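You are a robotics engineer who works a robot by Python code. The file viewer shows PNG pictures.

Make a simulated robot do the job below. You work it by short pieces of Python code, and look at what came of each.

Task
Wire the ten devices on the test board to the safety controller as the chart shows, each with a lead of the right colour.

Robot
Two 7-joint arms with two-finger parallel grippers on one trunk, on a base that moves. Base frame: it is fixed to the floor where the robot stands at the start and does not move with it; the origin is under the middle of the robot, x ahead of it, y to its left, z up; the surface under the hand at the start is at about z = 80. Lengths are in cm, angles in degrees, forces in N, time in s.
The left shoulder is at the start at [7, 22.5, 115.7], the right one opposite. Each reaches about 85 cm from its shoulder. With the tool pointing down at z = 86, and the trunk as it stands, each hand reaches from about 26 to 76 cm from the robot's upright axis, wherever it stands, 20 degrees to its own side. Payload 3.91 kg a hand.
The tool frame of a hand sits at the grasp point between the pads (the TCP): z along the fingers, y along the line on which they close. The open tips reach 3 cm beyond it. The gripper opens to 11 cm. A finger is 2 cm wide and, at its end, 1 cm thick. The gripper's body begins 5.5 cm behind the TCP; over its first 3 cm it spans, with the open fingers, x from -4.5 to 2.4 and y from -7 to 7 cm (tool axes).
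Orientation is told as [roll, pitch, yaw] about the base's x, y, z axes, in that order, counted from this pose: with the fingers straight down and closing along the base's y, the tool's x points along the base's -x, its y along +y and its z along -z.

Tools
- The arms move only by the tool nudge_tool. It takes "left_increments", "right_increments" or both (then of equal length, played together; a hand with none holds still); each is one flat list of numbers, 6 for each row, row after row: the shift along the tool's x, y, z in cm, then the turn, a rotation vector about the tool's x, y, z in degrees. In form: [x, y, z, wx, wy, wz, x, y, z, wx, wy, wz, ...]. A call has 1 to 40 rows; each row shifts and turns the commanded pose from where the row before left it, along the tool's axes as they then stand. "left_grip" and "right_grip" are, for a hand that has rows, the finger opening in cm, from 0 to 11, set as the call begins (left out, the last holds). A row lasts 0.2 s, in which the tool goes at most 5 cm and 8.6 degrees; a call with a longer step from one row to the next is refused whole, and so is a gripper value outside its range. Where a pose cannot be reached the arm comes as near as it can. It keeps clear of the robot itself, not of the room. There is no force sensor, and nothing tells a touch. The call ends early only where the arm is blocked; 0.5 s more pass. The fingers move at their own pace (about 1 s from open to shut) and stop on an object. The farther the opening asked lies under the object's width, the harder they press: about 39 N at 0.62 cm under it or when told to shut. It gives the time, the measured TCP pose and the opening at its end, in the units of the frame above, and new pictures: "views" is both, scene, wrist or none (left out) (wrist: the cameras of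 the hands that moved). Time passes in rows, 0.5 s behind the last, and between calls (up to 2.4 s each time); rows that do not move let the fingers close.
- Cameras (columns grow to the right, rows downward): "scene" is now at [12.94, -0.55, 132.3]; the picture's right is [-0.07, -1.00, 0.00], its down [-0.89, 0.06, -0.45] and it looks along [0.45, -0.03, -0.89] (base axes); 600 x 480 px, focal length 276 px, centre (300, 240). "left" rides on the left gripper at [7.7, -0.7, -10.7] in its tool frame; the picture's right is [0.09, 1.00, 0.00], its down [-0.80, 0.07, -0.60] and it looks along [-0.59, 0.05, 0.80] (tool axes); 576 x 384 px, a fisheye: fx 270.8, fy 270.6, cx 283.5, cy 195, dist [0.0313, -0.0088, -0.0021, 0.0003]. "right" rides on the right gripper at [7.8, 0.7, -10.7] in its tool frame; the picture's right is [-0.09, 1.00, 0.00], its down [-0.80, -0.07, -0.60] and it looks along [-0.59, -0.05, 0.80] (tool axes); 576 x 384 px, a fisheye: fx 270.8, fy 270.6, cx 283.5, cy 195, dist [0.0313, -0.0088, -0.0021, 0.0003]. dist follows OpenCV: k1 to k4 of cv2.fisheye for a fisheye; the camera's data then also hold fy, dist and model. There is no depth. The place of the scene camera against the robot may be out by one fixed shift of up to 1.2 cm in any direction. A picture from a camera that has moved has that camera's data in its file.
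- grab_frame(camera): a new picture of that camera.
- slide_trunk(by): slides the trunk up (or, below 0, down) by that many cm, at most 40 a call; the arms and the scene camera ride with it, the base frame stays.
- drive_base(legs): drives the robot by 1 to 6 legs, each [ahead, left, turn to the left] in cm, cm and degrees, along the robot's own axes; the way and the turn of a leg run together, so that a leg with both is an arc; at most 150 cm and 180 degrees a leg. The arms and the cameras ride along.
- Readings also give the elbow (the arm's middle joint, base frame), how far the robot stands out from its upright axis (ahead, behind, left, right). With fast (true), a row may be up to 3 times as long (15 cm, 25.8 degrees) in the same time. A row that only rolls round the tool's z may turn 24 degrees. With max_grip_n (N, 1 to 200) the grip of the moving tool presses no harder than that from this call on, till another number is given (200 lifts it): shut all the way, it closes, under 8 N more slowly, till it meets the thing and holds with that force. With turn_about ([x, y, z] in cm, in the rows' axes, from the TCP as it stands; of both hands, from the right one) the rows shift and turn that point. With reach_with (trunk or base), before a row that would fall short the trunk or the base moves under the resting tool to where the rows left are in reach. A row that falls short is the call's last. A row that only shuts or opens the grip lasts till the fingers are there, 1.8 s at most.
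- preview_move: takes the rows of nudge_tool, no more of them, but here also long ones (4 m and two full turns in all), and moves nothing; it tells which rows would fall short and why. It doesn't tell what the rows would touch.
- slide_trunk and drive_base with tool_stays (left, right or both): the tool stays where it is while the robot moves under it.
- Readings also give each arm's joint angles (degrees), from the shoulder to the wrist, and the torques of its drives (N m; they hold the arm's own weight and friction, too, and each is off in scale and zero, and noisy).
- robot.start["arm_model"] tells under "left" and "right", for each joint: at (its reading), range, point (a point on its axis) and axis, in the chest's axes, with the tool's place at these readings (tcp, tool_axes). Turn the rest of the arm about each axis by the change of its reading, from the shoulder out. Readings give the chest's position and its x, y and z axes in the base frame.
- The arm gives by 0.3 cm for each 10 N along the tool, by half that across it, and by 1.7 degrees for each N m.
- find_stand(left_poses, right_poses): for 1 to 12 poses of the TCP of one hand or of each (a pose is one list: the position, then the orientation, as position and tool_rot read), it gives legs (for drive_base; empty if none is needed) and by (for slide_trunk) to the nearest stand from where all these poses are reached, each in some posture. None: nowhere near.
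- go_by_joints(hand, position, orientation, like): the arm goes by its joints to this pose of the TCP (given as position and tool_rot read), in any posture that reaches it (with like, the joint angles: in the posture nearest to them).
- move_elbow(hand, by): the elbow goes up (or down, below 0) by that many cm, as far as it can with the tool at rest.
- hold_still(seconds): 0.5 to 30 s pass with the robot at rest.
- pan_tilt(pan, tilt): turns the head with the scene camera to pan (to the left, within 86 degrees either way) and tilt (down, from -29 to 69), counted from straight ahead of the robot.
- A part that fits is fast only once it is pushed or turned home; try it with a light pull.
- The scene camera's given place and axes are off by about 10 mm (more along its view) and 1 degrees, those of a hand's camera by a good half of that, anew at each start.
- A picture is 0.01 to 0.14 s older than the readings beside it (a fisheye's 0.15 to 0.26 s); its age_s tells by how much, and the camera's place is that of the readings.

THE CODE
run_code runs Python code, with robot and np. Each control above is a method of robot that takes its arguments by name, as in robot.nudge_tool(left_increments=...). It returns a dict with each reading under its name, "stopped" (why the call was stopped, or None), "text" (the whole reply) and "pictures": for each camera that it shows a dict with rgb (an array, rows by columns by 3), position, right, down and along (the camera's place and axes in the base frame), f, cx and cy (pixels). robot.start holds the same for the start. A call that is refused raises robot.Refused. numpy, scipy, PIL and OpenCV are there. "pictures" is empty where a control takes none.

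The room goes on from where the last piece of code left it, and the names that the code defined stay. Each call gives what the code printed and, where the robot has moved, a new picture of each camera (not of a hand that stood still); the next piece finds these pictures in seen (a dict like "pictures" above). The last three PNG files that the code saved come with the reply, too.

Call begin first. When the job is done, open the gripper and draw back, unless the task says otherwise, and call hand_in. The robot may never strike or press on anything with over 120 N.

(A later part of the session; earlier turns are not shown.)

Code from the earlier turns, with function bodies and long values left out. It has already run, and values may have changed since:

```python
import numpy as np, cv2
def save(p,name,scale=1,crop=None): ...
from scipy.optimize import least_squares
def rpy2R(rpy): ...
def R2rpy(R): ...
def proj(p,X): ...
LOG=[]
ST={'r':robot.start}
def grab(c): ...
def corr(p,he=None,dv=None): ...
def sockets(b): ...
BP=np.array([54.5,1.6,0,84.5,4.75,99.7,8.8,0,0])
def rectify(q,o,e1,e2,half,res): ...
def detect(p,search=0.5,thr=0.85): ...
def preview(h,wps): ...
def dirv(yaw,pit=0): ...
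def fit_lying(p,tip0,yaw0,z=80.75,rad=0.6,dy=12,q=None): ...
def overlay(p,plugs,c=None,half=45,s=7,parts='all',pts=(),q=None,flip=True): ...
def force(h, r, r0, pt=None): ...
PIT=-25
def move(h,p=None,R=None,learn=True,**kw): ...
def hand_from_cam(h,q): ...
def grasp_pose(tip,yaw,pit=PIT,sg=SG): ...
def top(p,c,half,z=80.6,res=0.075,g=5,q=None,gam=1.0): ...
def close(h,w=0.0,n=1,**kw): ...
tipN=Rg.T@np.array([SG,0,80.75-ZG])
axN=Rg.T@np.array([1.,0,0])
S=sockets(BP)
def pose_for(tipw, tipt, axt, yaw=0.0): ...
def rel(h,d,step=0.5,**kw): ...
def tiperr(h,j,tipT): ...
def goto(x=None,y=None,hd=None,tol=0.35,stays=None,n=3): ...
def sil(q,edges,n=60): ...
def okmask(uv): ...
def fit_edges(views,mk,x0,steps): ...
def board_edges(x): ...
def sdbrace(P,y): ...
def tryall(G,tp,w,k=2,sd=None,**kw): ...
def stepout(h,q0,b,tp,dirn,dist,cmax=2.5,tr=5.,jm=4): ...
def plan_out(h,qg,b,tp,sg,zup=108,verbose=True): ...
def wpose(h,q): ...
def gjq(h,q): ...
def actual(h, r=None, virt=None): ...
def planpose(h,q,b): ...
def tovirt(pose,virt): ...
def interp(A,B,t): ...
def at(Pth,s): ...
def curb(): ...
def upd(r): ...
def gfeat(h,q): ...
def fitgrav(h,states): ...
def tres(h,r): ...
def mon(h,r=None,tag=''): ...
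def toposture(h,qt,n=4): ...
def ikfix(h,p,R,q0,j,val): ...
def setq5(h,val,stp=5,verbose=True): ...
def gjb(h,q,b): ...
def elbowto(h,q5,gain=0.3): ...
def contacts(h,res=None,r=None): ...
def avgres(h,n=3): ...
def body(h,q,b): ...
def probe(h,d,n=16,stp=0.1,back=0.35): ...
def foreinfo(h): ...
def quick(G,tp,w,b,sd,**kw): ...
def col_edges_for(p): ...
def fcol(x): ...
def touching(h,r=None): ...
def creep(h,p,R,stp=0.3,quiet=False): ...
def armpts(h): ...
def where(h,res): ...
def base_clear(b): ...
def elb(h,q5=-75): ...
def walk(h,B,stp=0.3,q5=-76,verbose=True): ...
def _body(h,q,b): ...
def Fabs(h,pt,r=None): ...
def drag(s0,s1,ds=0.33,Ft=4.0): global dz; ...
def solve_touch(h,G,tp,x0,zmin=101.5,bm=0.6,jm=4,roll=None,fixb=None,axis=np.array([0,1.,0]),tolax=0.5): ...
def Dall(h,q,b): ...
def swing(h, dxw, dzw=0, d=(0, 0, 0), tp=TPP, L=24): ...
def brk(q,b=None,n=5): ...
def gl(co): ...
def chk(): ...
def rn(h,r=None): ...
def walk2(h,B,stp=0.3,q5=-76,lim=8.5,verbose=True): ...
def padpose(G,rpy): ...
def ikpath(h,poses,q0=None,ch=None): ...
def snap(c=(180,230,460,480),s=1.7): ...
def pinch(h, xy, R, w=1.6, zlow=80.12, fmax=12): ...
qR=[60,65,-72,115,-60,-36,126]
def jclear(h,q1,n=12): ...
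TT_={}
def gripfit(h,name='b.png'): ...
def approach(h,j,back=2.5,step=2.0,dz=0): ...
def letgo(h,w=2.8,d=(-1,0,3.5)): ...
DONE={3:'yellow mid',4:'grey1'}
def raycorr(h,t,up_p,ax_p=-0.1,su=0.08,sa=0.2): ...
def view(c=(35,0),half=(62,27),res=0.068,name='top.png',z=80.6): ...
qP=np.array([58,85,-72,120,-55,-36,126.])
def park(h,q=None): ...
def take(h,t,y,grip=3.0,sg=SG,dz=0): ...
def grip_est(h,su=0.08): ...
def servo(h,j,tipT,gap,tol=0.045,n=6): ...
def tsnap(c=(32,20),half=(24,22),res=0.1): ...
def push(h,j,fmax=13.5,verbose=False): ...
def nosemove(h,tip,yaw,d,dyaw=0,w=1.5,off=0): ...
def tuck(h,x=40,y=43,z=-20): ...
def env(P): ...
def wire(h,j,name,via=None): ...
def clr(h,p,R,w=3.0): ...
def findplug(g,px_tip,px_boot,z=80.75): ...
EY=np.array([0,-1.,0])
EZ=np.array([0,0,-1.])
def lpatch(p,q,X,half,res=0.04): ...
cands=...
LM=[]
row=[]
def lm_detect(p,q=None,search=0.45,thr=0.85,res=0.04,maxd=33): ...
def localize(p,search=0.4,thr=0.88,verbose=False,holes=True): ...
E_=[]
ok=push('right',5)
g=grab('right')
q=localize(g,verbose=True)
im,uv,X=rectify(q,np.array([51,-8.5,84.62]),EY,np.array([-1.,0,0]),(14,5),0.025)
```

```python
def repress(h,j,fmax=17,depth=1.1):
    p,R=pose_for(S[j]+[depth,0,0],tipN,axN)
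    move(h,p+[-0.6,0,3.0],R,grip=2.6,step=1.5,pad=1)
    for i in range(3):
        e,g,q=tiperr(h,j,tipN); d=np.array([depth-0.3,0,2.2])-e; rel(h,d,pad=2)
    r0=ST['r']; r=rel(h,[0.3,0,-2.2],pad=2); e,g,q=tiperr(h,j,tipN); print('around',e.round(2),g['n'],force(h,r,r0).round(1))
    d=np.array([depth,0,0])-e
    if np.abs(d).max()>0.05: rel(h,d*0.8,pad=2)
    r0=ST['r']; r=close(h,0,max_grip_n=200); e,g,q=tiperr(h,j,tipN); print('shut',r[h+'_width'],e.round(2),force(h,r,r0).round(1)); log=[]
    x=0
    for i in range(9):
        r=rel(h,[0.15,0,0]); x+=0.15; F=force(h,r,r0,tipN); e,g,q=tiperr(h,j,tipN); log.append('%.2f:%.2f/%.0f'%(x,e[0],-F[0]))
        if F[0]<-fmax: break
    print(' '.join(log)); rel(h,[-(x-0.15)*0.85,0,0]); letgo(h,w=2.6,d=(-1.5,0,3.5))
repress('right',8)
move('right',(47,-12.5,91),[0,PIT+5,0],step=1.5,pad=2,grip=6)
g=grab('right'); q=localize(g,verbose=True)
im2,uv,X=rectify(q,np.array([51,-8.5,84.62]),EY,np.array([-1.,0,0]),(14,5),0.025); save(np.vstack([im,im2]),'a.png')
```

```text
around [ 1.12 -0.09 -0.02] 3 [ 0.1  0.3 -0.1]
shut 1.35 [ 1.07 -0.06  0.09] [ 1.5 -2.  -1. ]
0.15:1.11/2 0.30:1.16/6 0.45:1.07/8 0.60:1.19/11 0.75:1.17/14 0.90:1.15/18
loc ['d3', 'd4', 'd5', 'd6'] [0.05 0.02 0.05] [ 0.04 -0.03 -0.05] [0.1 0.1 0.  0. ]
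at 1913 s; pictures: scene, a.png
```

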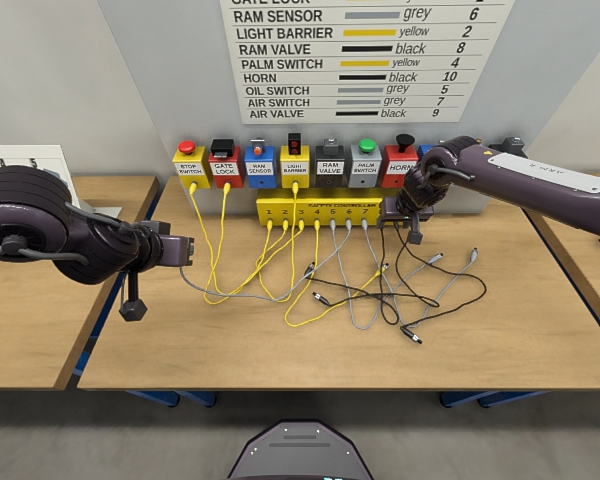

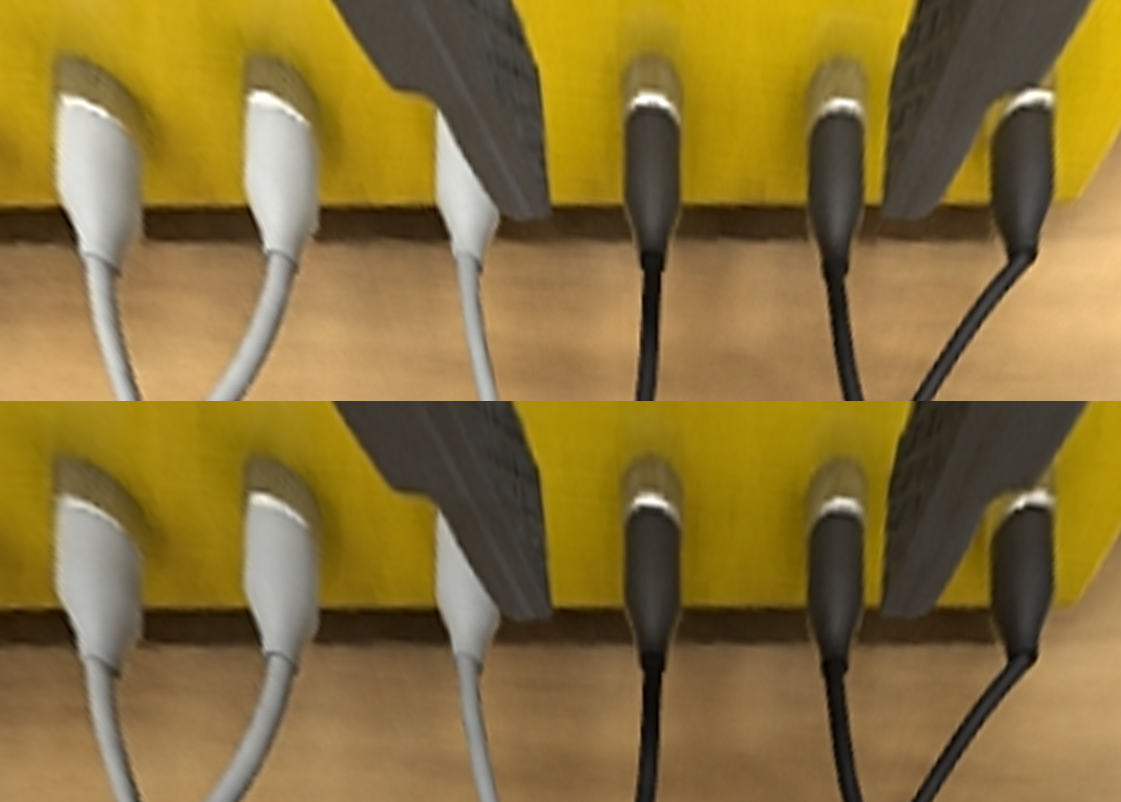

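```python
G9=[g]
for p_,o_ in [((47.5,-15.4,90),[0,-8,0]),((46,-24,89),[0,-15,25]),((46,-7,89.5),[0,-15,-15])]:
    c=clr('right',p_,rpy2R(o_),w=6); print(c)
    if c and min(c.values())<1.2: continue
    move('right',p_,o_,step=1.5,pad=2,grip=8); mon('right'); g=grab('right'); localize(g,verbose=True); G9.append(g)
ims=[]
for g in G9:
    q=corr(g,None,g.get('dv')); print(q['position']); row=[]
    for j in (7,8,9):
        row.append(overlay(g,[(S[j]+[1.2,0,0],np.array([1.,0,0]))],c=proj(q,S[j]-[1.2,0,0]),q=q,half=28,s=6))
    ims.append(np.hstack(row))
save(np.vstack(ims),'a.png')
```

```text
{'dev-box': 2.3}
 [  81   30 -100   50  -66    0  111] res [-0.5 -0.5 -0.2 -0.2  0.  -0.  -0. ] [('dev-box', 2.4)]
loc ['d4', 'd5', 'd6'] [-0.2   0.05 -0.07] [0.03 0.06 0.04] [0.1 0.  0.1]
{}
 [  83   46 -108   58  -52   10   83] res [-0.3 -0.3 -0.   0.2 -0.1 -0.1  0. ] []
{}
 [ 78  29 -96  65 -66 -16 140] res [-0.2  0.4 -0.1  0.2  0.1  0.1 -0. ] []
loc ['d3', 'd4', 'd5'] [-0.03  0.09 -0.01] [0.02 0.01 0.02] [0.1 0.2 0. ]
[ 36.51 -12.58  98.46]
[ 38.69 -15.44  99.46]
[ 37.07 -28.04  97.16]
[36.52 -4.26 97.93]
at 1919 s; pictures: scene, right, a.png
```

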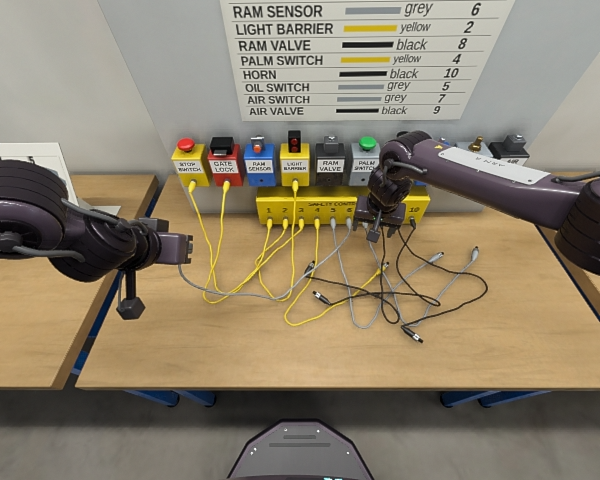

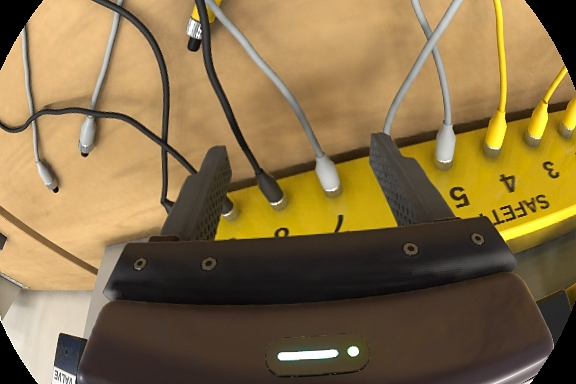

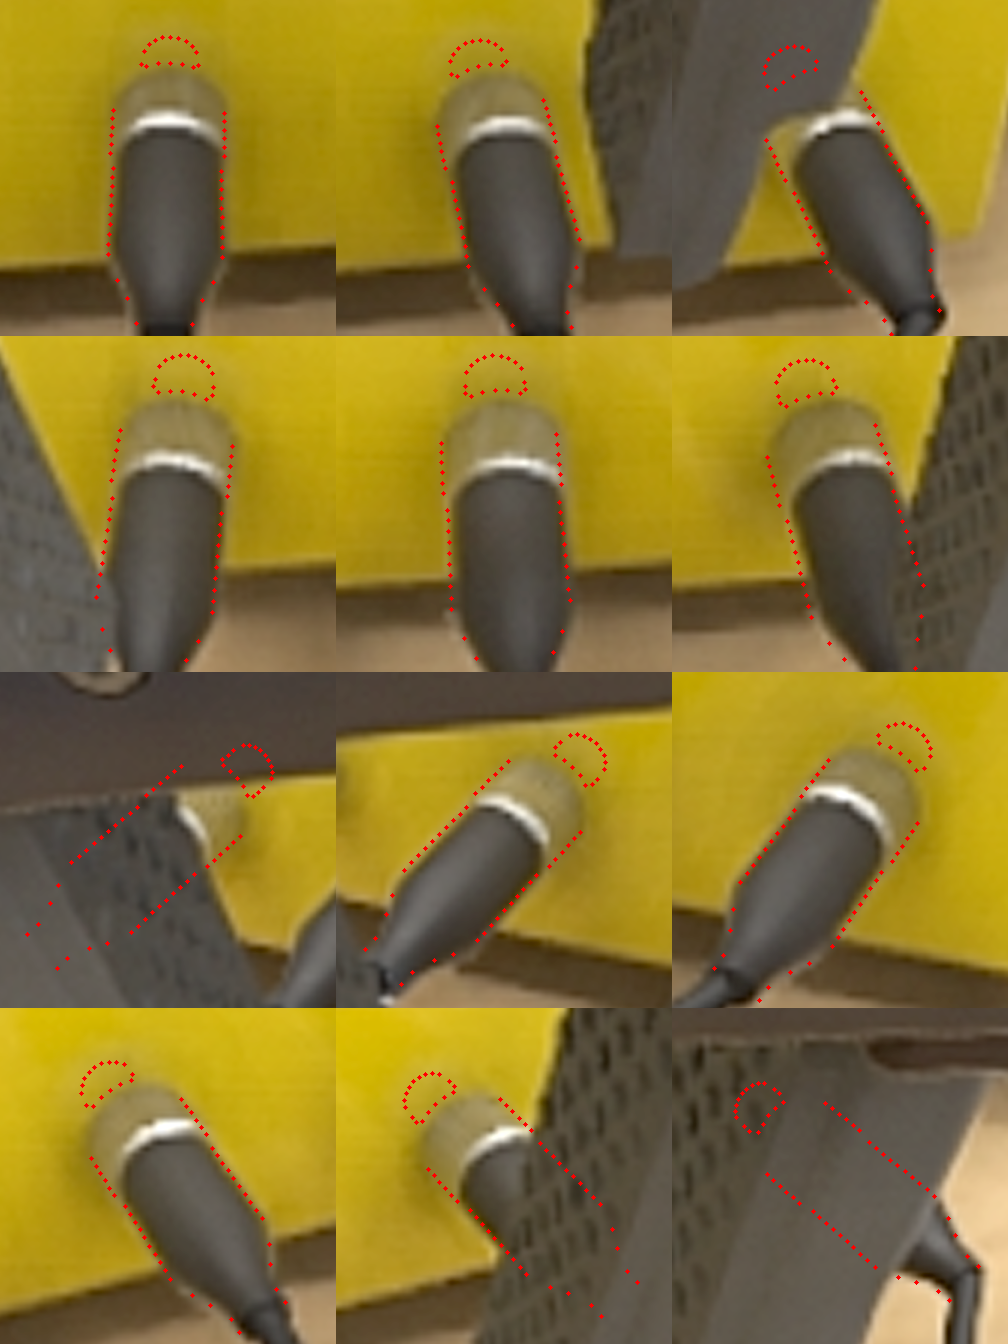

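```python
move('right',(38,-10,96),[0,PIT,0],grip=2.8); gjq('right',qP)
gs=view((40,8),(36,26),0.06)
p,R=pose_for(S[12]-[2.5,0,0],TT_['left'],axN); print(p,R2rpy(R),clr('left',p,R))
r=preview('left',[((30,24,102),[0,PIT,0]),((42,22.2,101.3),[0,PIT,0]),(p+[4,0,0],R)])
```

```text
[ 47.3   22.14 101.32] [  0. -25.   0.] {}
every row is in reach
at 1923 s; pictures: scene, right, top.png
```

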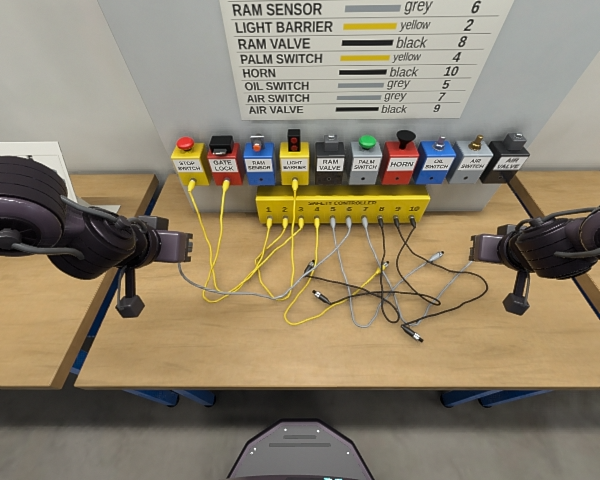

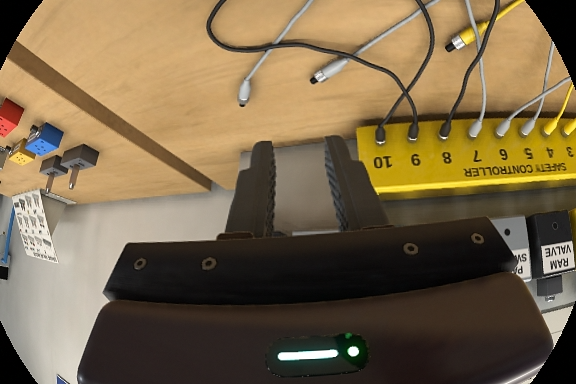

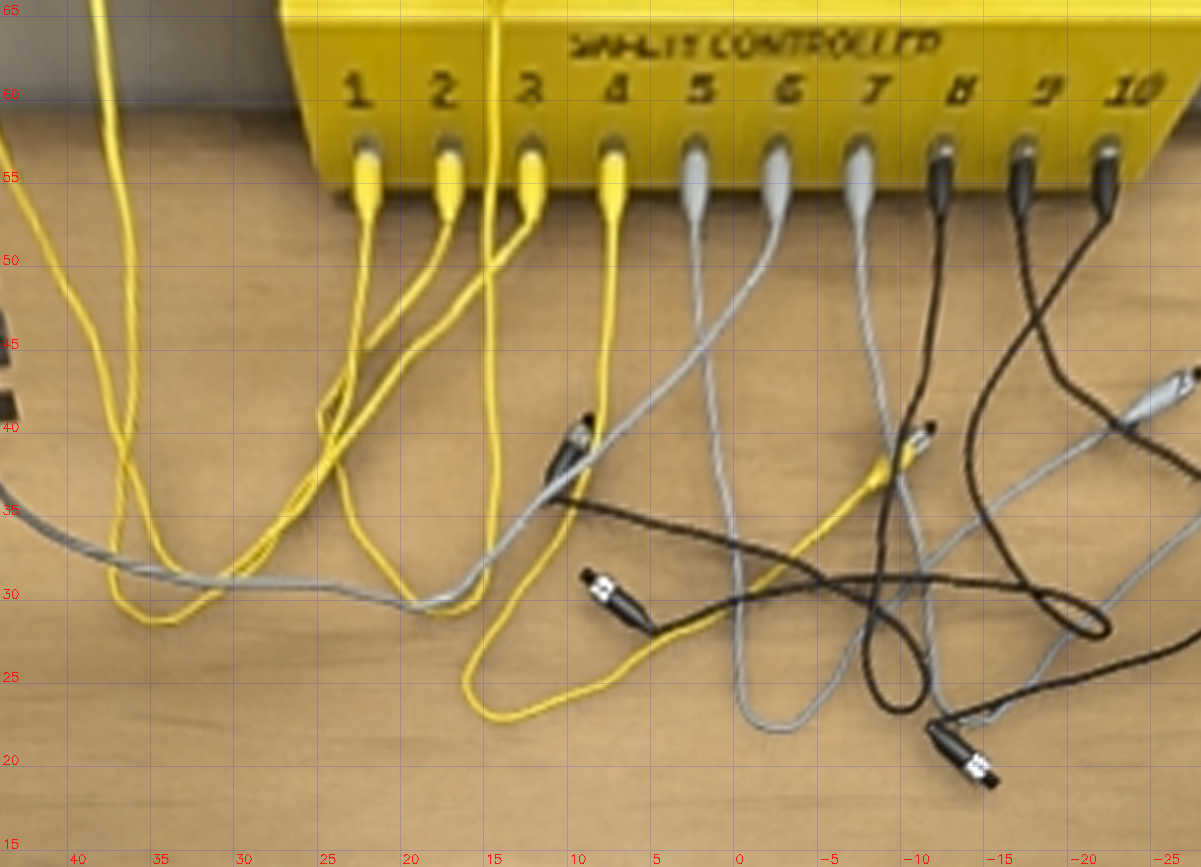

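```python
cd=[p for p in LOG if p['cam']!='scene' and p.get('n',0)>=3 and 'dv' in p and p['position'][0]>30 and p['position'][2]>103 and abs(p['right'][1])>0.95]
for p in cd[::6]: print(p['id'],p['cam'],np.round(p['position'],1),p['n'])
rows=[]
for p in [cd[0],cd[len(cd)//2],cd[-3]]:
    q=corr(p,None,p['dv']); im,uv,X=rectify(q,np.array([53.74,22,99.]),EY,EZ,(26,7),0.04); rows.append(im)
save(np.vstack(rows),'a.png')
```

```text
381 right [ 35.8  39.9 107.6] 7
387 right [ 38.   40.2 107.5] 6
393 right [ 38.6  40.1 107.6] 3
401 right [ 39.6  40.1 107.8] 6
471 right [ 35.5  31.3 107.6] 7
477 right [ 37.9  31.5 107.6] 5
483 right [ 38.6  31.4 107.7] 5
492 right [ 39.5  31.5 107.8] 4
576 right [ 35.8  14.2 107.6] 7
583 right [ 38.3  14.3 107.6] 5
589 right [ 39.   14.2 107.6] 5
596 right [ 39.6  14.3 107.6] 4
at 1923 s; pictures: a.png
```

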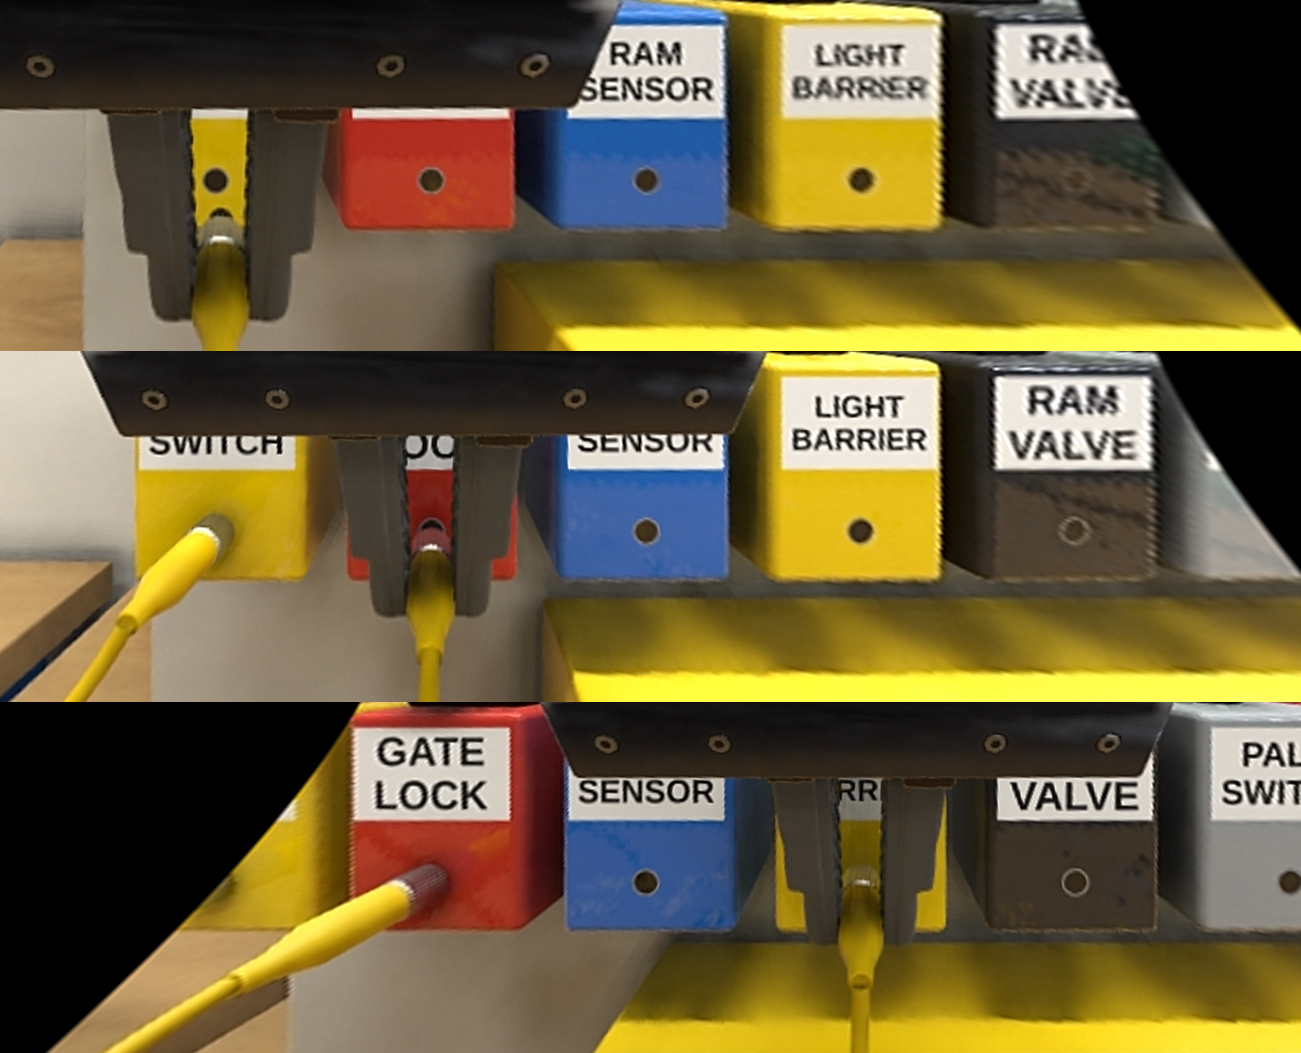

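```python
def build_dev(show=True):
    global LM
    cd=[p for p in LOG if p['cam']!='scene' and p.get('nh',p.get('n',0))>=3 and 'dv' in p and p['position'][0]>28 and p['position'][2]>100 and abs(p['right'][1])>0.95]
    LM=[l for l in LM if l['name'][0]=='d']; row=[]
    for j in range(10,20):
        X=np.array([53.74,S[j][1],102.25]); half=(2.9,1.25); L=[]
        for p in cd:
            q=corr(p,None,p['dv']); d=np.linalg.norm(q['position']-X)
            if d>33: continue
            im,bad,uv=lpatch(p,q,X,half)
            if bad.any(): continue
            a=im.astype(np.float32).sum(2); L.append((d,(a-a.mean())/a.std()))
        L.sort(key=lambda t:t[0]); L=[l for l in L if l[0]<L[0][0]+3][:30]
        if not L: print(j,'none',end=' | '); continue
        T=np.median([l[1] for l in L],0).astype(np.float32); LM.append(dict(X=X,half=half,T=T,name='L%d'%j,minv=0.5)); row.append(np.clip(T*60+150,0,255).astype(np.uint8))
        print(j,len(L),round(L[0][0],1),end=' | ')
    print()
    if show: save(np.dstack([np.hstack(row)]*3),'b.png')
    return cd
cd=build_dev(); E_=[]
for p in cd[::4]:
    p2=dict(p); q0=corr(p,None,p['dv']); q1=localize(p2,holes=False); h=p['cam']
    a,Ra=hand_from_cam(h,q0); b,Rb=hand_from_cam(h,q1); E_.append(np.r_[(b+Rb@tipN)-(a+Ra@tipN),p2['n']])
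print(np.array(E_).round(2).T)
```

```text
10 none | 11 19 22.8 | 12 19 22.7 | 13 18 22.7 | 14 17 30.0 | 15 19 22.7 | 16 15 29.9 | 17 none | 18 none | 19 none | 
[[ 0.06  0.   -0.    0.01  0.01 -0.01  0.02  0.02  0.02  0.03  0.02  0.   -0.    0.    0.   -0.01 -0.02 -0.01]
 [-0.05 -0.02 -0.02 -0.03 -0.04 -0.01 -0.03 -0.02 -0.03 -0.04 -0.03 -0.03 -0.03 -0.03 -0.03 -0.03 -0.01 -0.02]
 [-0.03 -0.02 -0.01 -0.01 -0.01 -0.02 -0.04 -0.02 -0.01 -0.01 -0.05 -0.04  0.01 -0.   -0.    0.    0.01  0.  ]
 [ 3.    3.    3.    2.    3.    3.    5.    5.    5.    5.    5.    5.    9.   10.   10.   10.   11.   11.  ]]
at 1923 s; pictures: b.png
```

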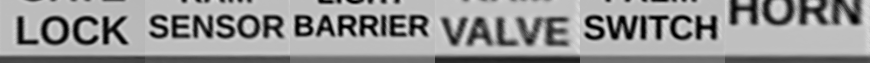

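```python
move('left',(27,27,101),[0,PIT-8,-5],step=1.5)
ims=[]; tsnap((38,10),(22,20),0.08)
move('left',(32,22.2,101.3),[0,PIT,0],step=1.5); mon('left'); g=grab('left'); localize(g,verbose=True)
tsnap((38,10),(22,20),0.08); save(np.hstack(ims),'a.png')
```

```text
[  96   33 -101  114  -76  -24  169] res [-0.   0.1 -0.1  0.2 -0.1 -0.1  0. ] []
loc ['s16', 's17'] [-0.06  0.   -0.01] [-0.03  0.02 -0.1 ] [0.1 0.2]
at 1927 s; pictures: scene, left, a.png
```

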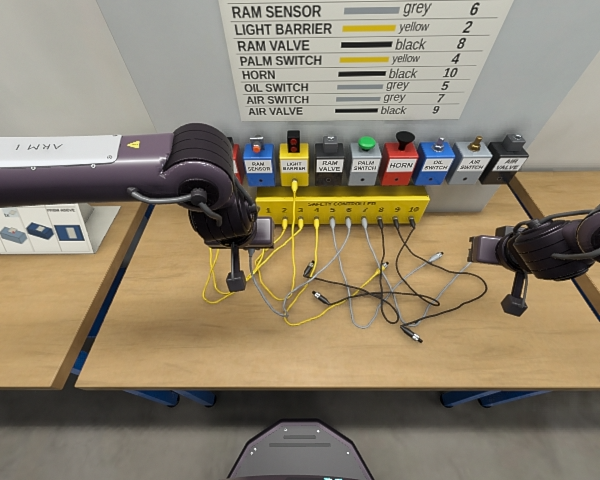

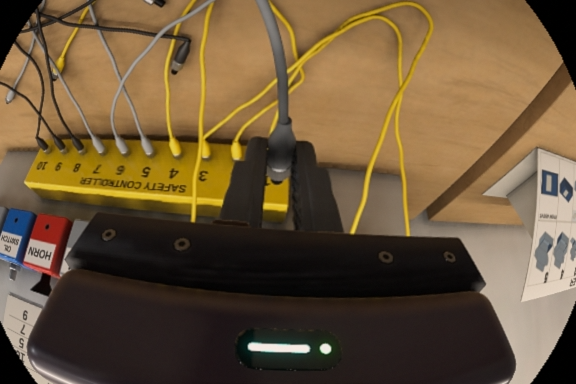

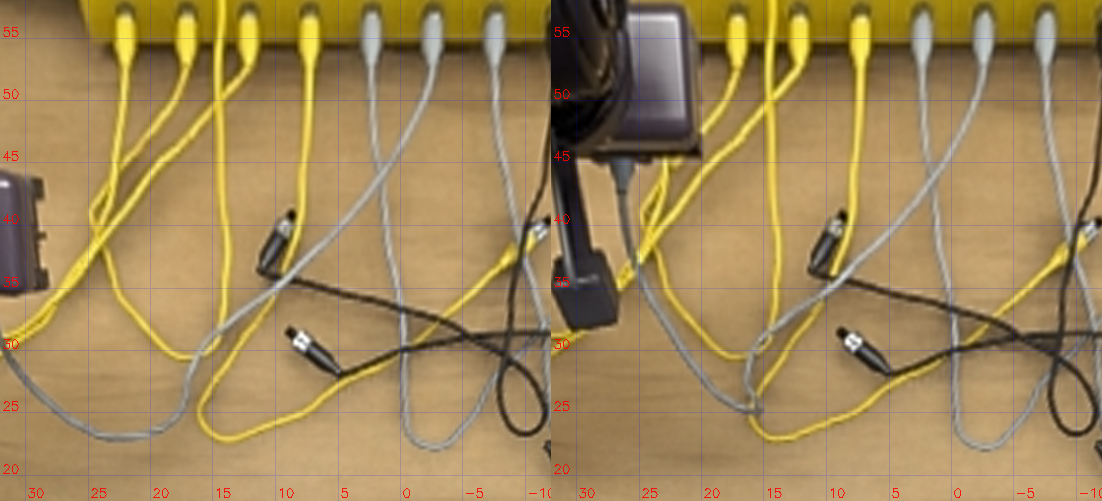

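```python
ok=wire('left',12,'grey3',via=[(42,22.2,101.3)]); print(ok)
g=grab('left'); save(cv2.resize(g['rgb'][::-1,::-1].copy(),None,fx=2,fy=2),'a.png')
```

```text
[  94   22 -102   76  -66  -14  144] res [ 0.5  0.7  0.   0.3  0.  -0.1  0.1] []
in hand: up -0.05 side 0.04 ang 0.1 -0.4 score 0.62 width 1.33
  tip: up 0.05 axial -0.15
   [-2.41  0.04 -0.05] n7 [-1.33 -0.13  0.04] n6 [-1.33 -0.02  0.01] n6
   [-1.33 -0.02  0.01] n6 [-0.39  0.08 -0.05] n6 [-0.43  0.06 -0.02] n6 [-0.43 -0.02 -0.  ] n6
-0.28:-0.28/-0 -0.13:-0.23/1 0.02:-0.08/1 0.17:0.21/-1 0.32:0.24/2 0.47:0.43/2 0.62:0.47/2 0.77:0.57/3 0.92:0.68/4 1.07:0.73/5 1.22:0.80/7 1.37:0.92/6 1.52:1.18/6 1.67:1.27/8 1.82:1.27/10 1.97:1.28/13 2.12:1.28/16 | lateral [-0.05 -0.09] [-0.5 -5. ] n 5
pull 1.38:1.28/5.0 1.18:1.23/-0.1 1.03:1.24/-3.6 HELD
reseat [ 1.3  -0.07 -0.05] [-6.8 -0.7 -8.3]
True
at 1948 s; pictures: scene, left, b.png, a.png
```

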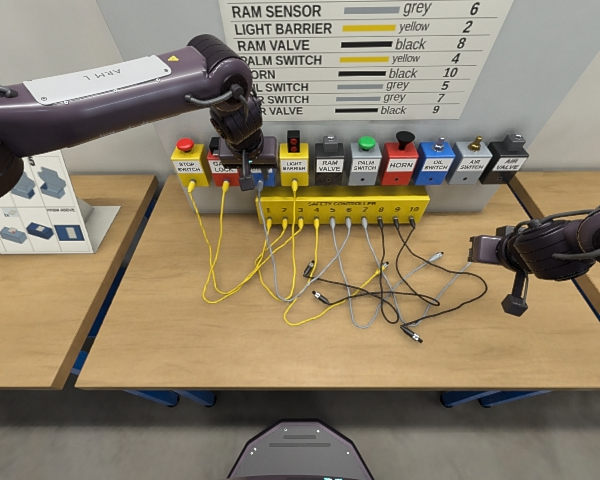

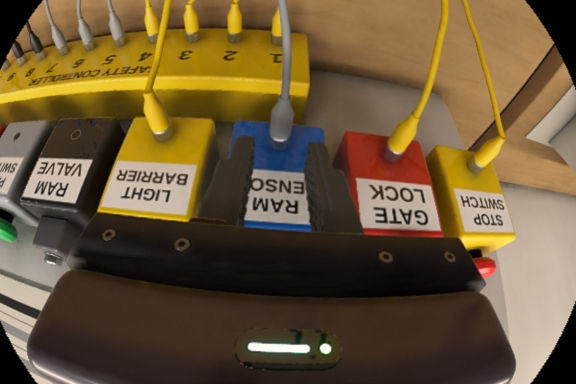

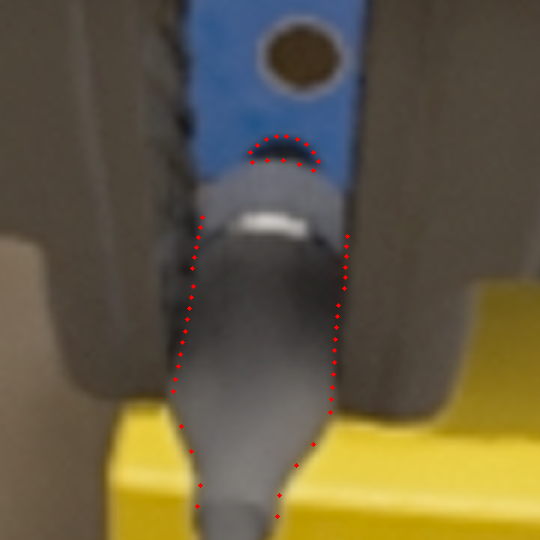

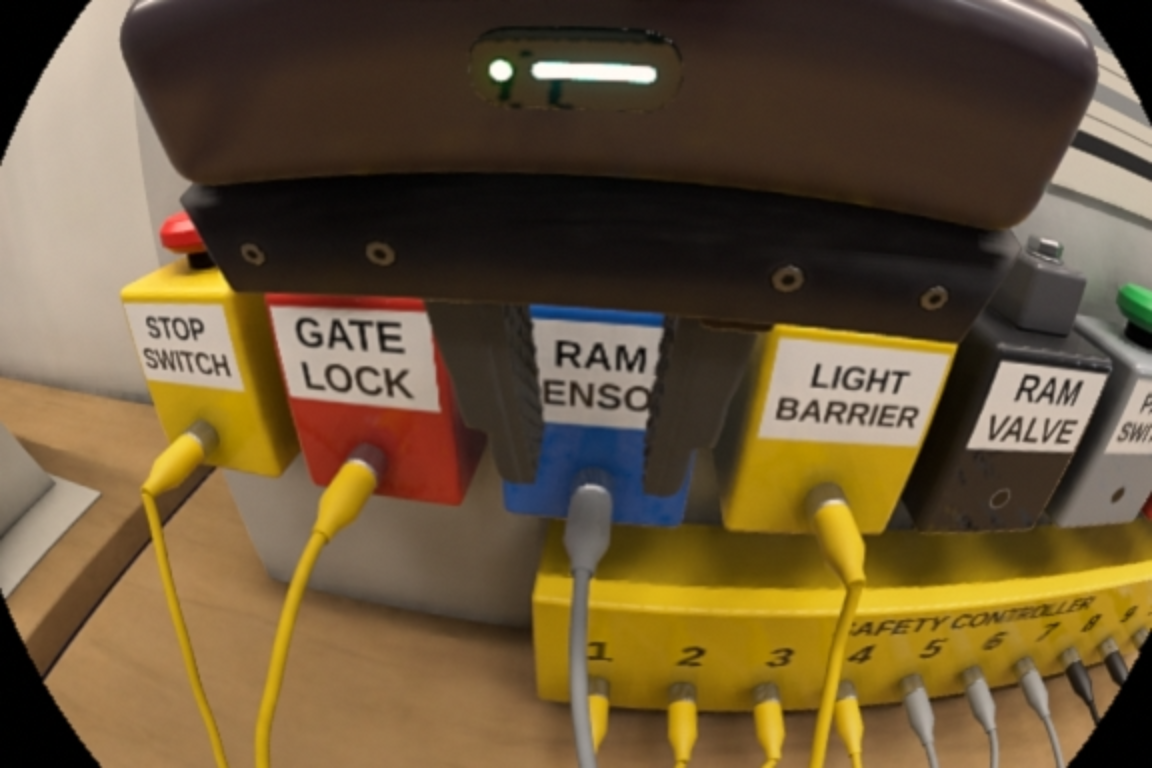

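```python
move('left',(40,22.2,107),[0,PIT,0]); move('left',(33,24,104),[0,PIT-3,-10])
goto(-19,-4,0); gjq('left',np.array(qR,float))
gs=view((40,0),(36,26),0.06)
move('left',(34,12,95),[0,PIT,-28],grip=2.6,pad=2); mon('left')
g=grab('left'); save(cv2.resize(g['rgb'][::-1,::-1].copy(),None,fx=2,fy=2),'a.png')
```

```text
base [-18.75  -3.9    0.4 ]
 [ 61  50 -72 103 -64 -26 102] res [-0.5  0.2 -0.  -0.2  0.1  0.  -0. ] []
at 1956 s; pictures: scene, right, left, top.png, a.png
```

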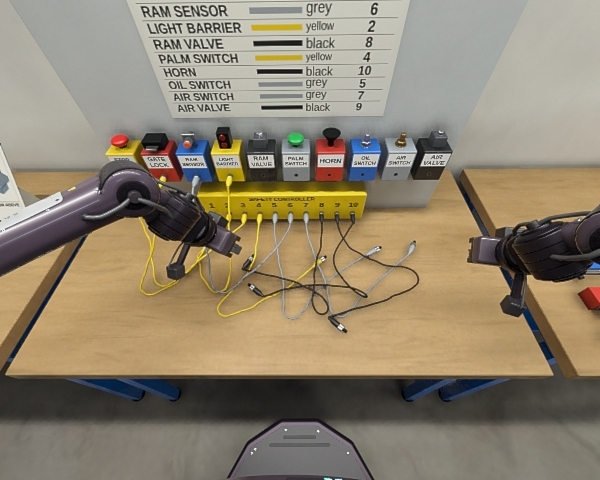

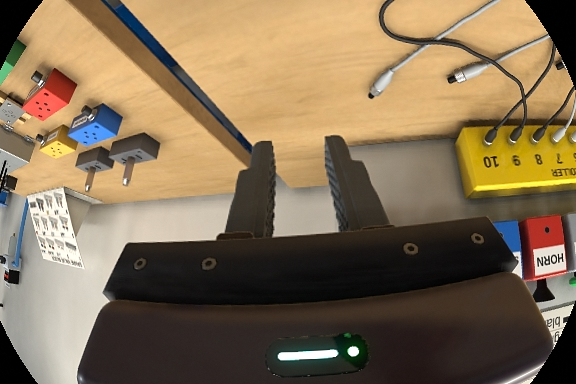

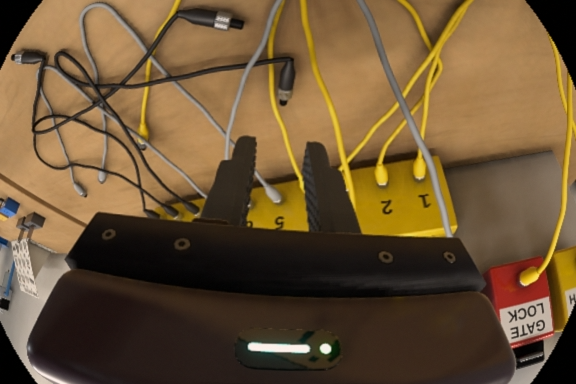

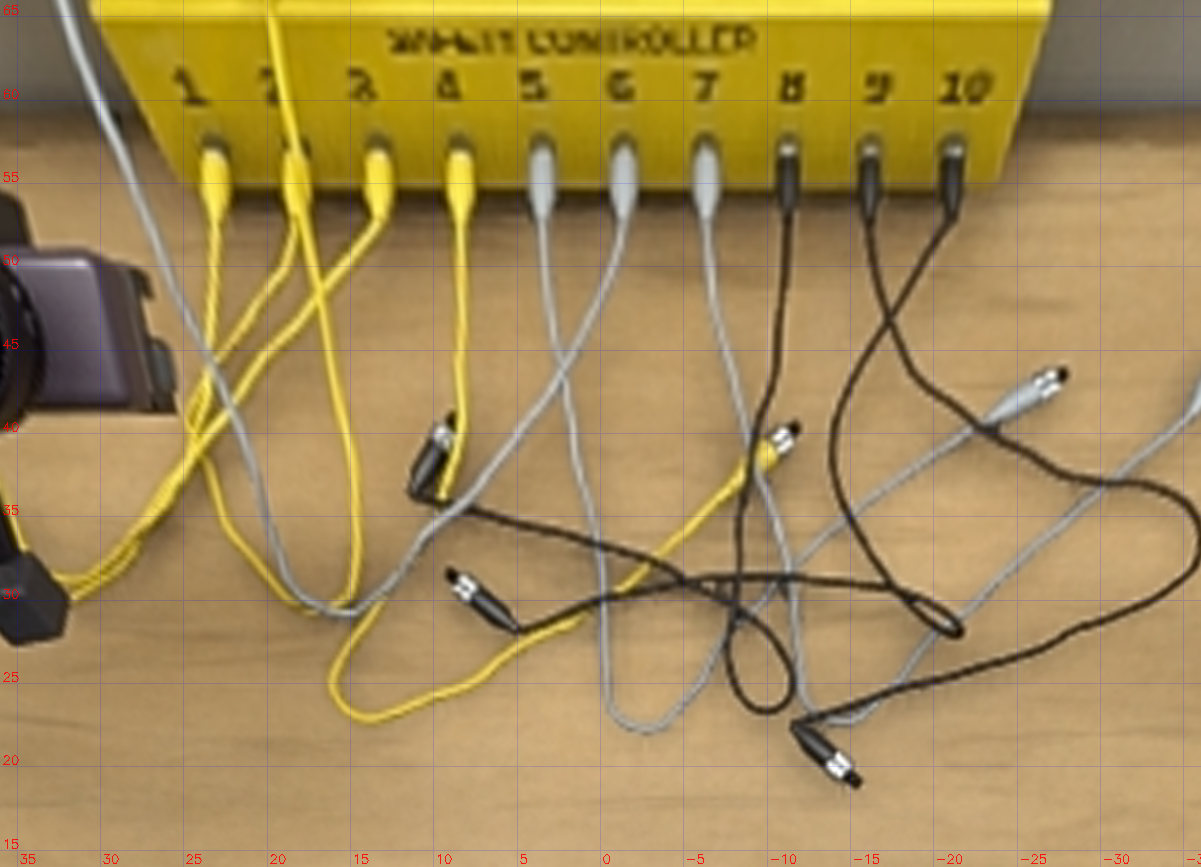

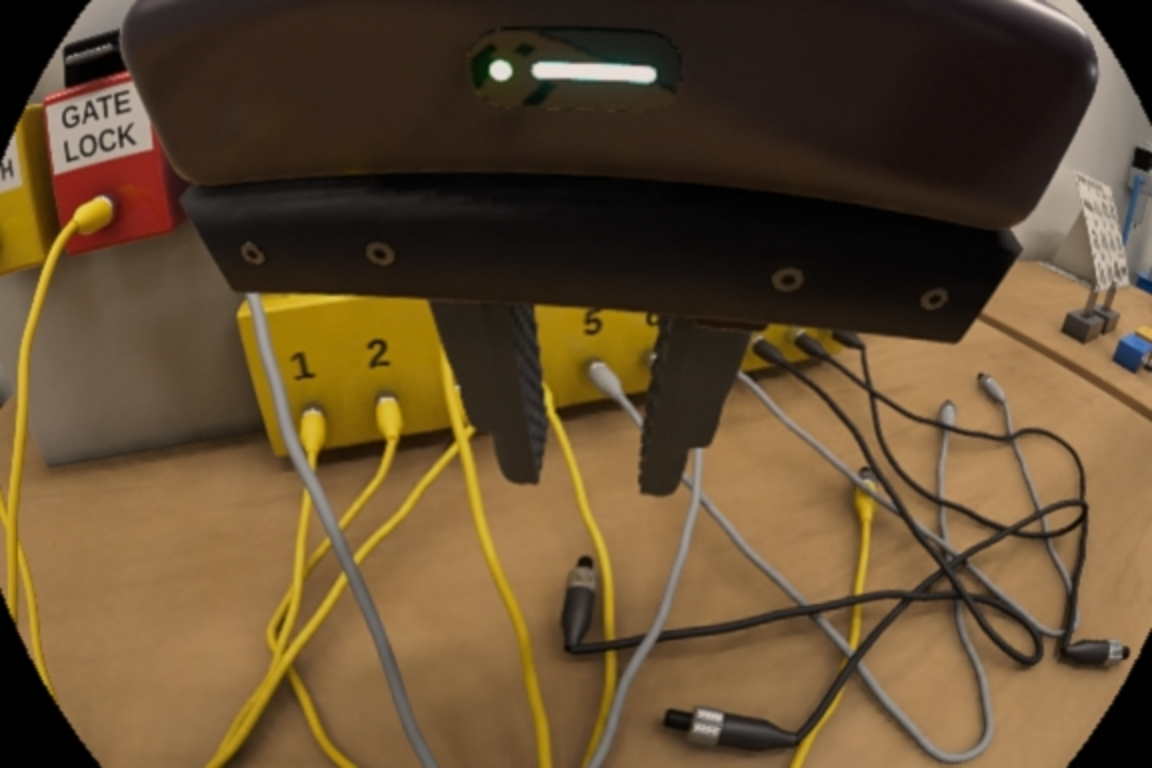

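```python
g0=g; a,yw,L=findplug(g,(576-292.5,384-279),(576-287,384-324)); print(a,yw,L)
t,y,s=fit_lying(g,(40.9,8.9),-28,rad=0.8); print(t,y,s)
p,R=grasp_pose(t,y); move('left',p+[0,0,3.5],R,grip=2.2,pad=2); g=grab('left'); mon('left')
t,y,s=fit_lying(g,t,y,rad=0.4); print(t,y,s)
save(overlay(g,[(t,dirv(y))],half=90,s=4),'a.png'); save(top(g,(38,9),(8,8),z=80.4,res=0.025,g=1,gam=0.8),'b.png')
```

```text
[41.38  8.53 80.75] -27.888889004330153 5.552842864065742
[41.14  8.58 80.75] -19.522071181455118 0.5291889421729411
 [ 56  40 -77  88 -52 -32 100] res [-0.8 -0.   0.   0.1  0.1  0.1 -0.1] []
[41.05  8.61 80.75] -29.55259249052166 0.49030724161108924
at 1958 s; pictures: scene, left, a.png, b.png
```

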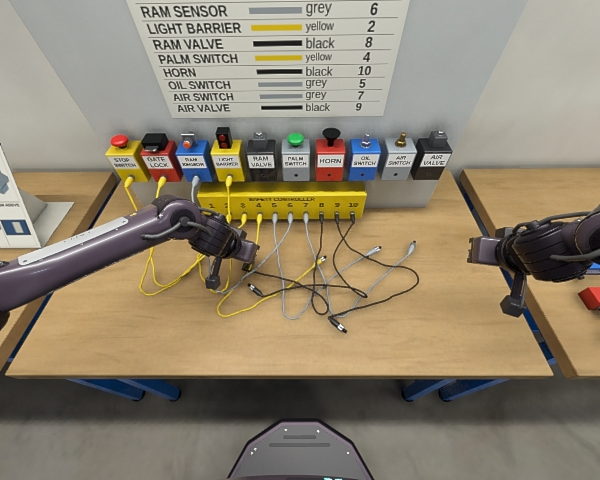

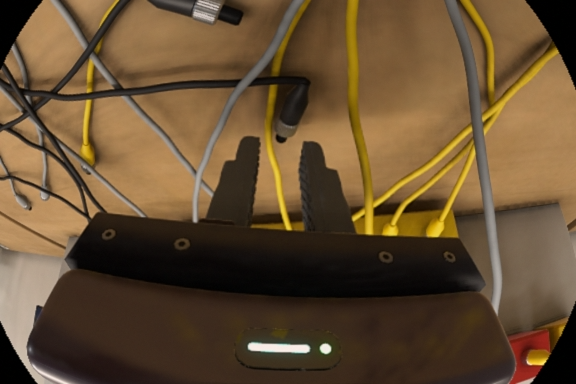

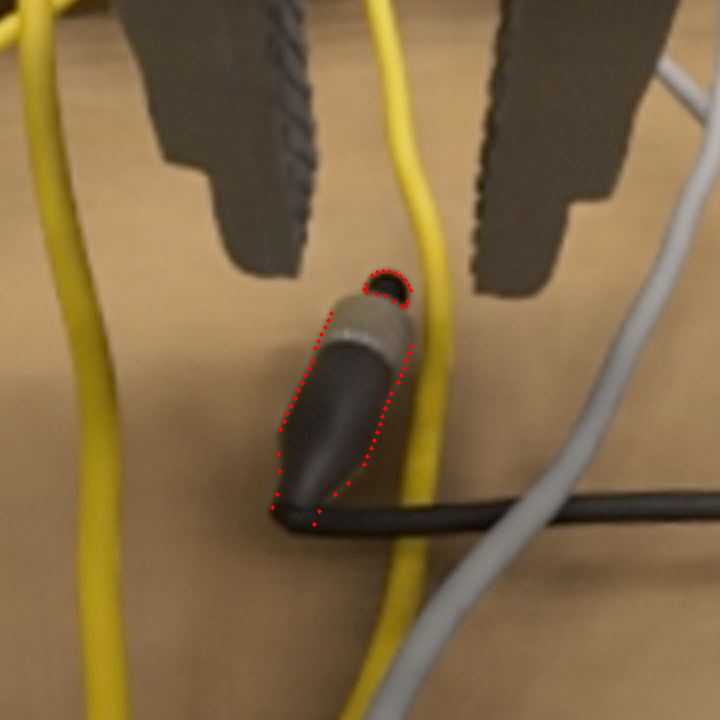

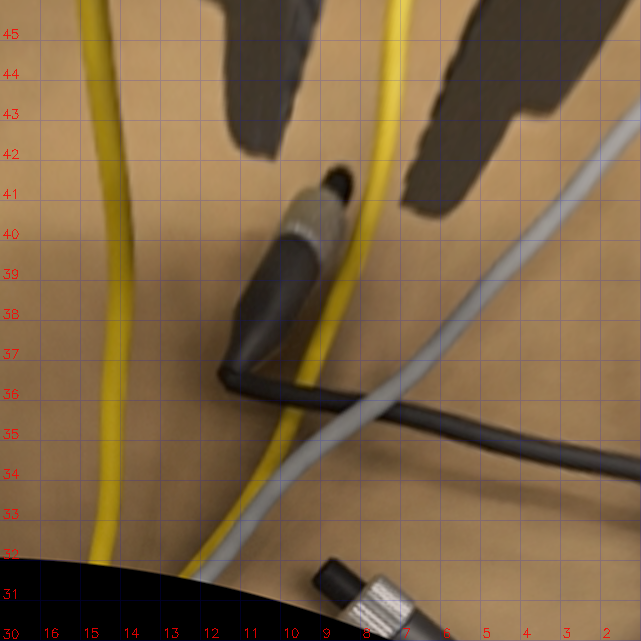

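```python
def tippose(xy,R,z=80.3,w=0):
    low=max(-(R@np.array([sx,sy*(w/2+0.5),3]))[2] for sx in(-1,1) for sy in(-1,1)); tipc=R@np.array([0,0,2.8])
    return np.array([xy[0]-tipc[0],xy[1]-tipc[1],z+low])
Rs=rpy2R([0,-22,-20]); print(clr('left',tippose((44,9.8),Rs),Rs))
move('left',tippose((43.8,9.6),Rs,83),Rs,grip=0,step=1.2,pad=4); g=grab('left'); save(cv2.resize(g['rgb'][::-1,::-1].copy(),None,fx=2,fy=2),'b.png')
r0=ST['r']; r=move('left',tippose((43.8,9.6),Rs,80.35),Rs,step=0.7); print(force('left',r,r0).round(1))
r=move('left',tippose((43.8,6.0),Rs,80.35),Rs,step=0.8); print(force('left',r,r0).round(1))
r=move('left',tippose((38.8,6.0),Rs,80.35),Rs,step=0.8); print(force('left',r,r0).round(1))
rel('left',[0,0.6,0]); rel('left',[0,0,3.5],step=1)
p,R=grasp_pose(t,y); move('left',p+[0,0,3.5],R,grip=2.2,pad=3); g=grab('left'); mon('left')
t,y,s=fit_lying(g,t,y,rad=0.6); print(t,y,s)
save(overlay(g,[(t,dirv(y))],half=90,s=4),'a.png')
```

```text
{}
[-0.2  0.3  0.3]
[ 1.1  1.1 -0.8]
[-0.1  1.2  2.7]
 [ 57  41 -77  87 -51 -26  89] res [-0.5 -0.3 -0.1 -0.  -0.  -0.   0. ] []
[41.26  8.84 80.75] -29.425251992244867 0.5107076784384041
at 1968 s; pictures: scene, left, b.png, a.png
```

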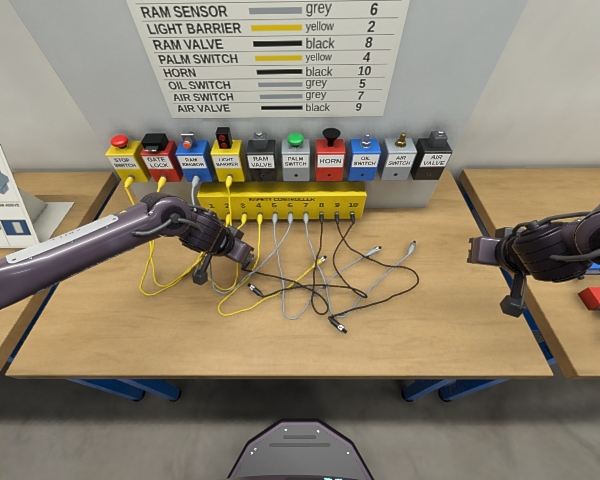

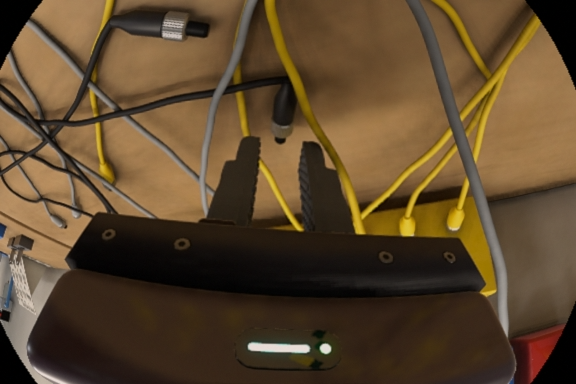

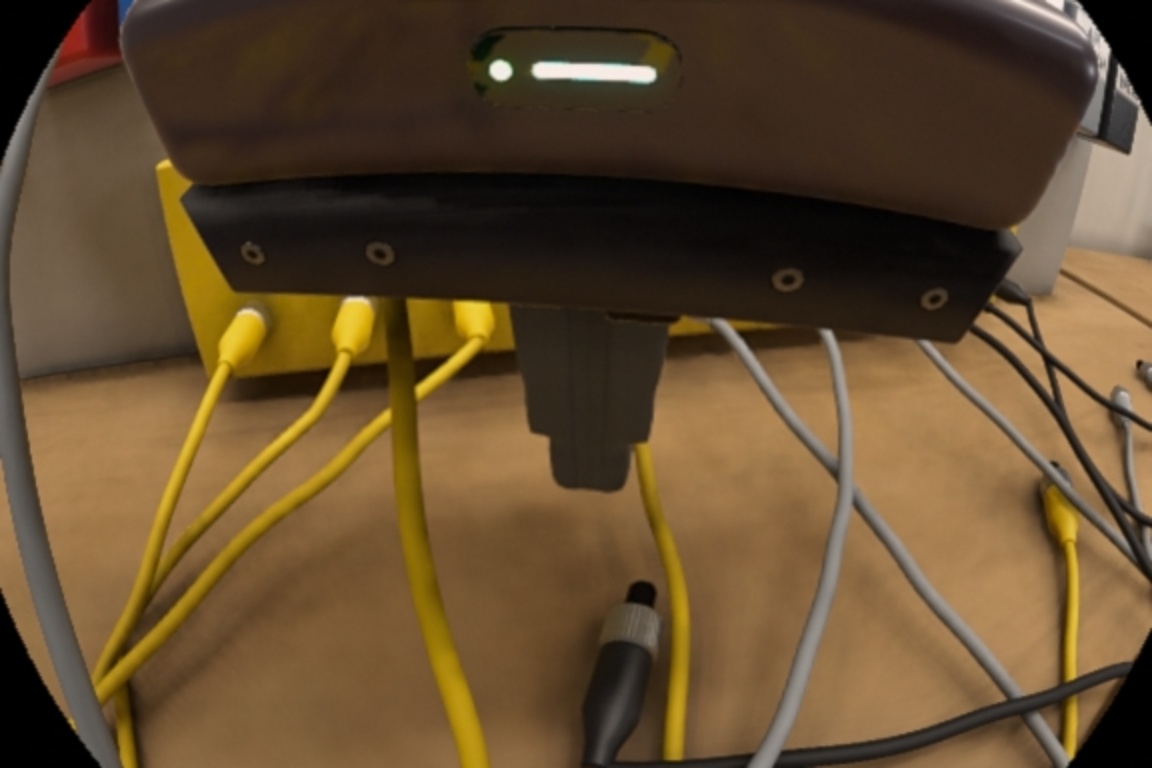

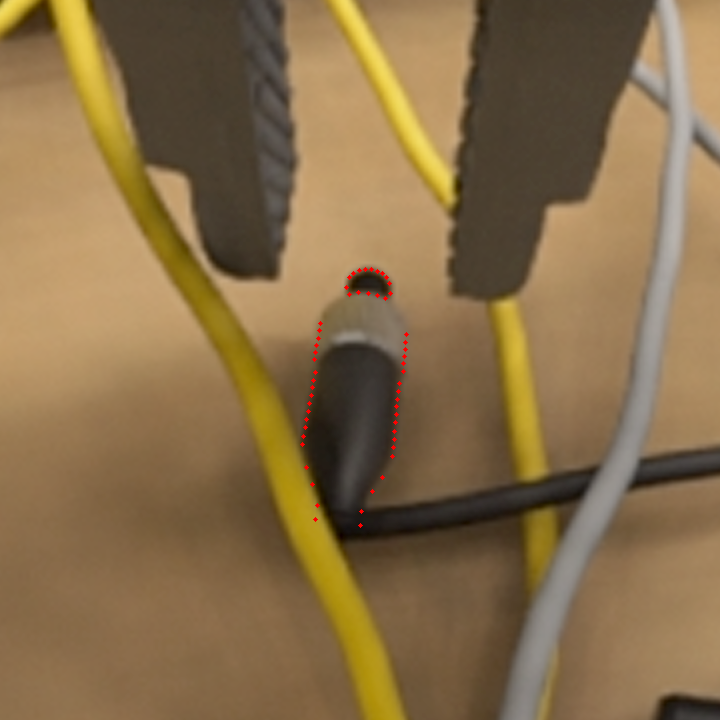

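```python
ok=take('left',t,y,grip=2.1); print(ok)
if ok: rel('left',[0,0,3],step=1.5,pad=1); grip_est('left')
g=grab('left'); save(cv2.resize(g['rgb'][::-1,::-1].copy(),None,fx=2,fy=2),'a.png')
```

```text
at [-0.08  0.1   0.04] width 1.36 F [ 0.4 -0.  -0.3]
True
in hand: up -0.08 side 0.08 ang 0.7 -0.4 score 0.90 width 1.36
  tip: up 0.04 axial -0.19
at 1972 s; pictures: scene, left, b.png, a.png
```

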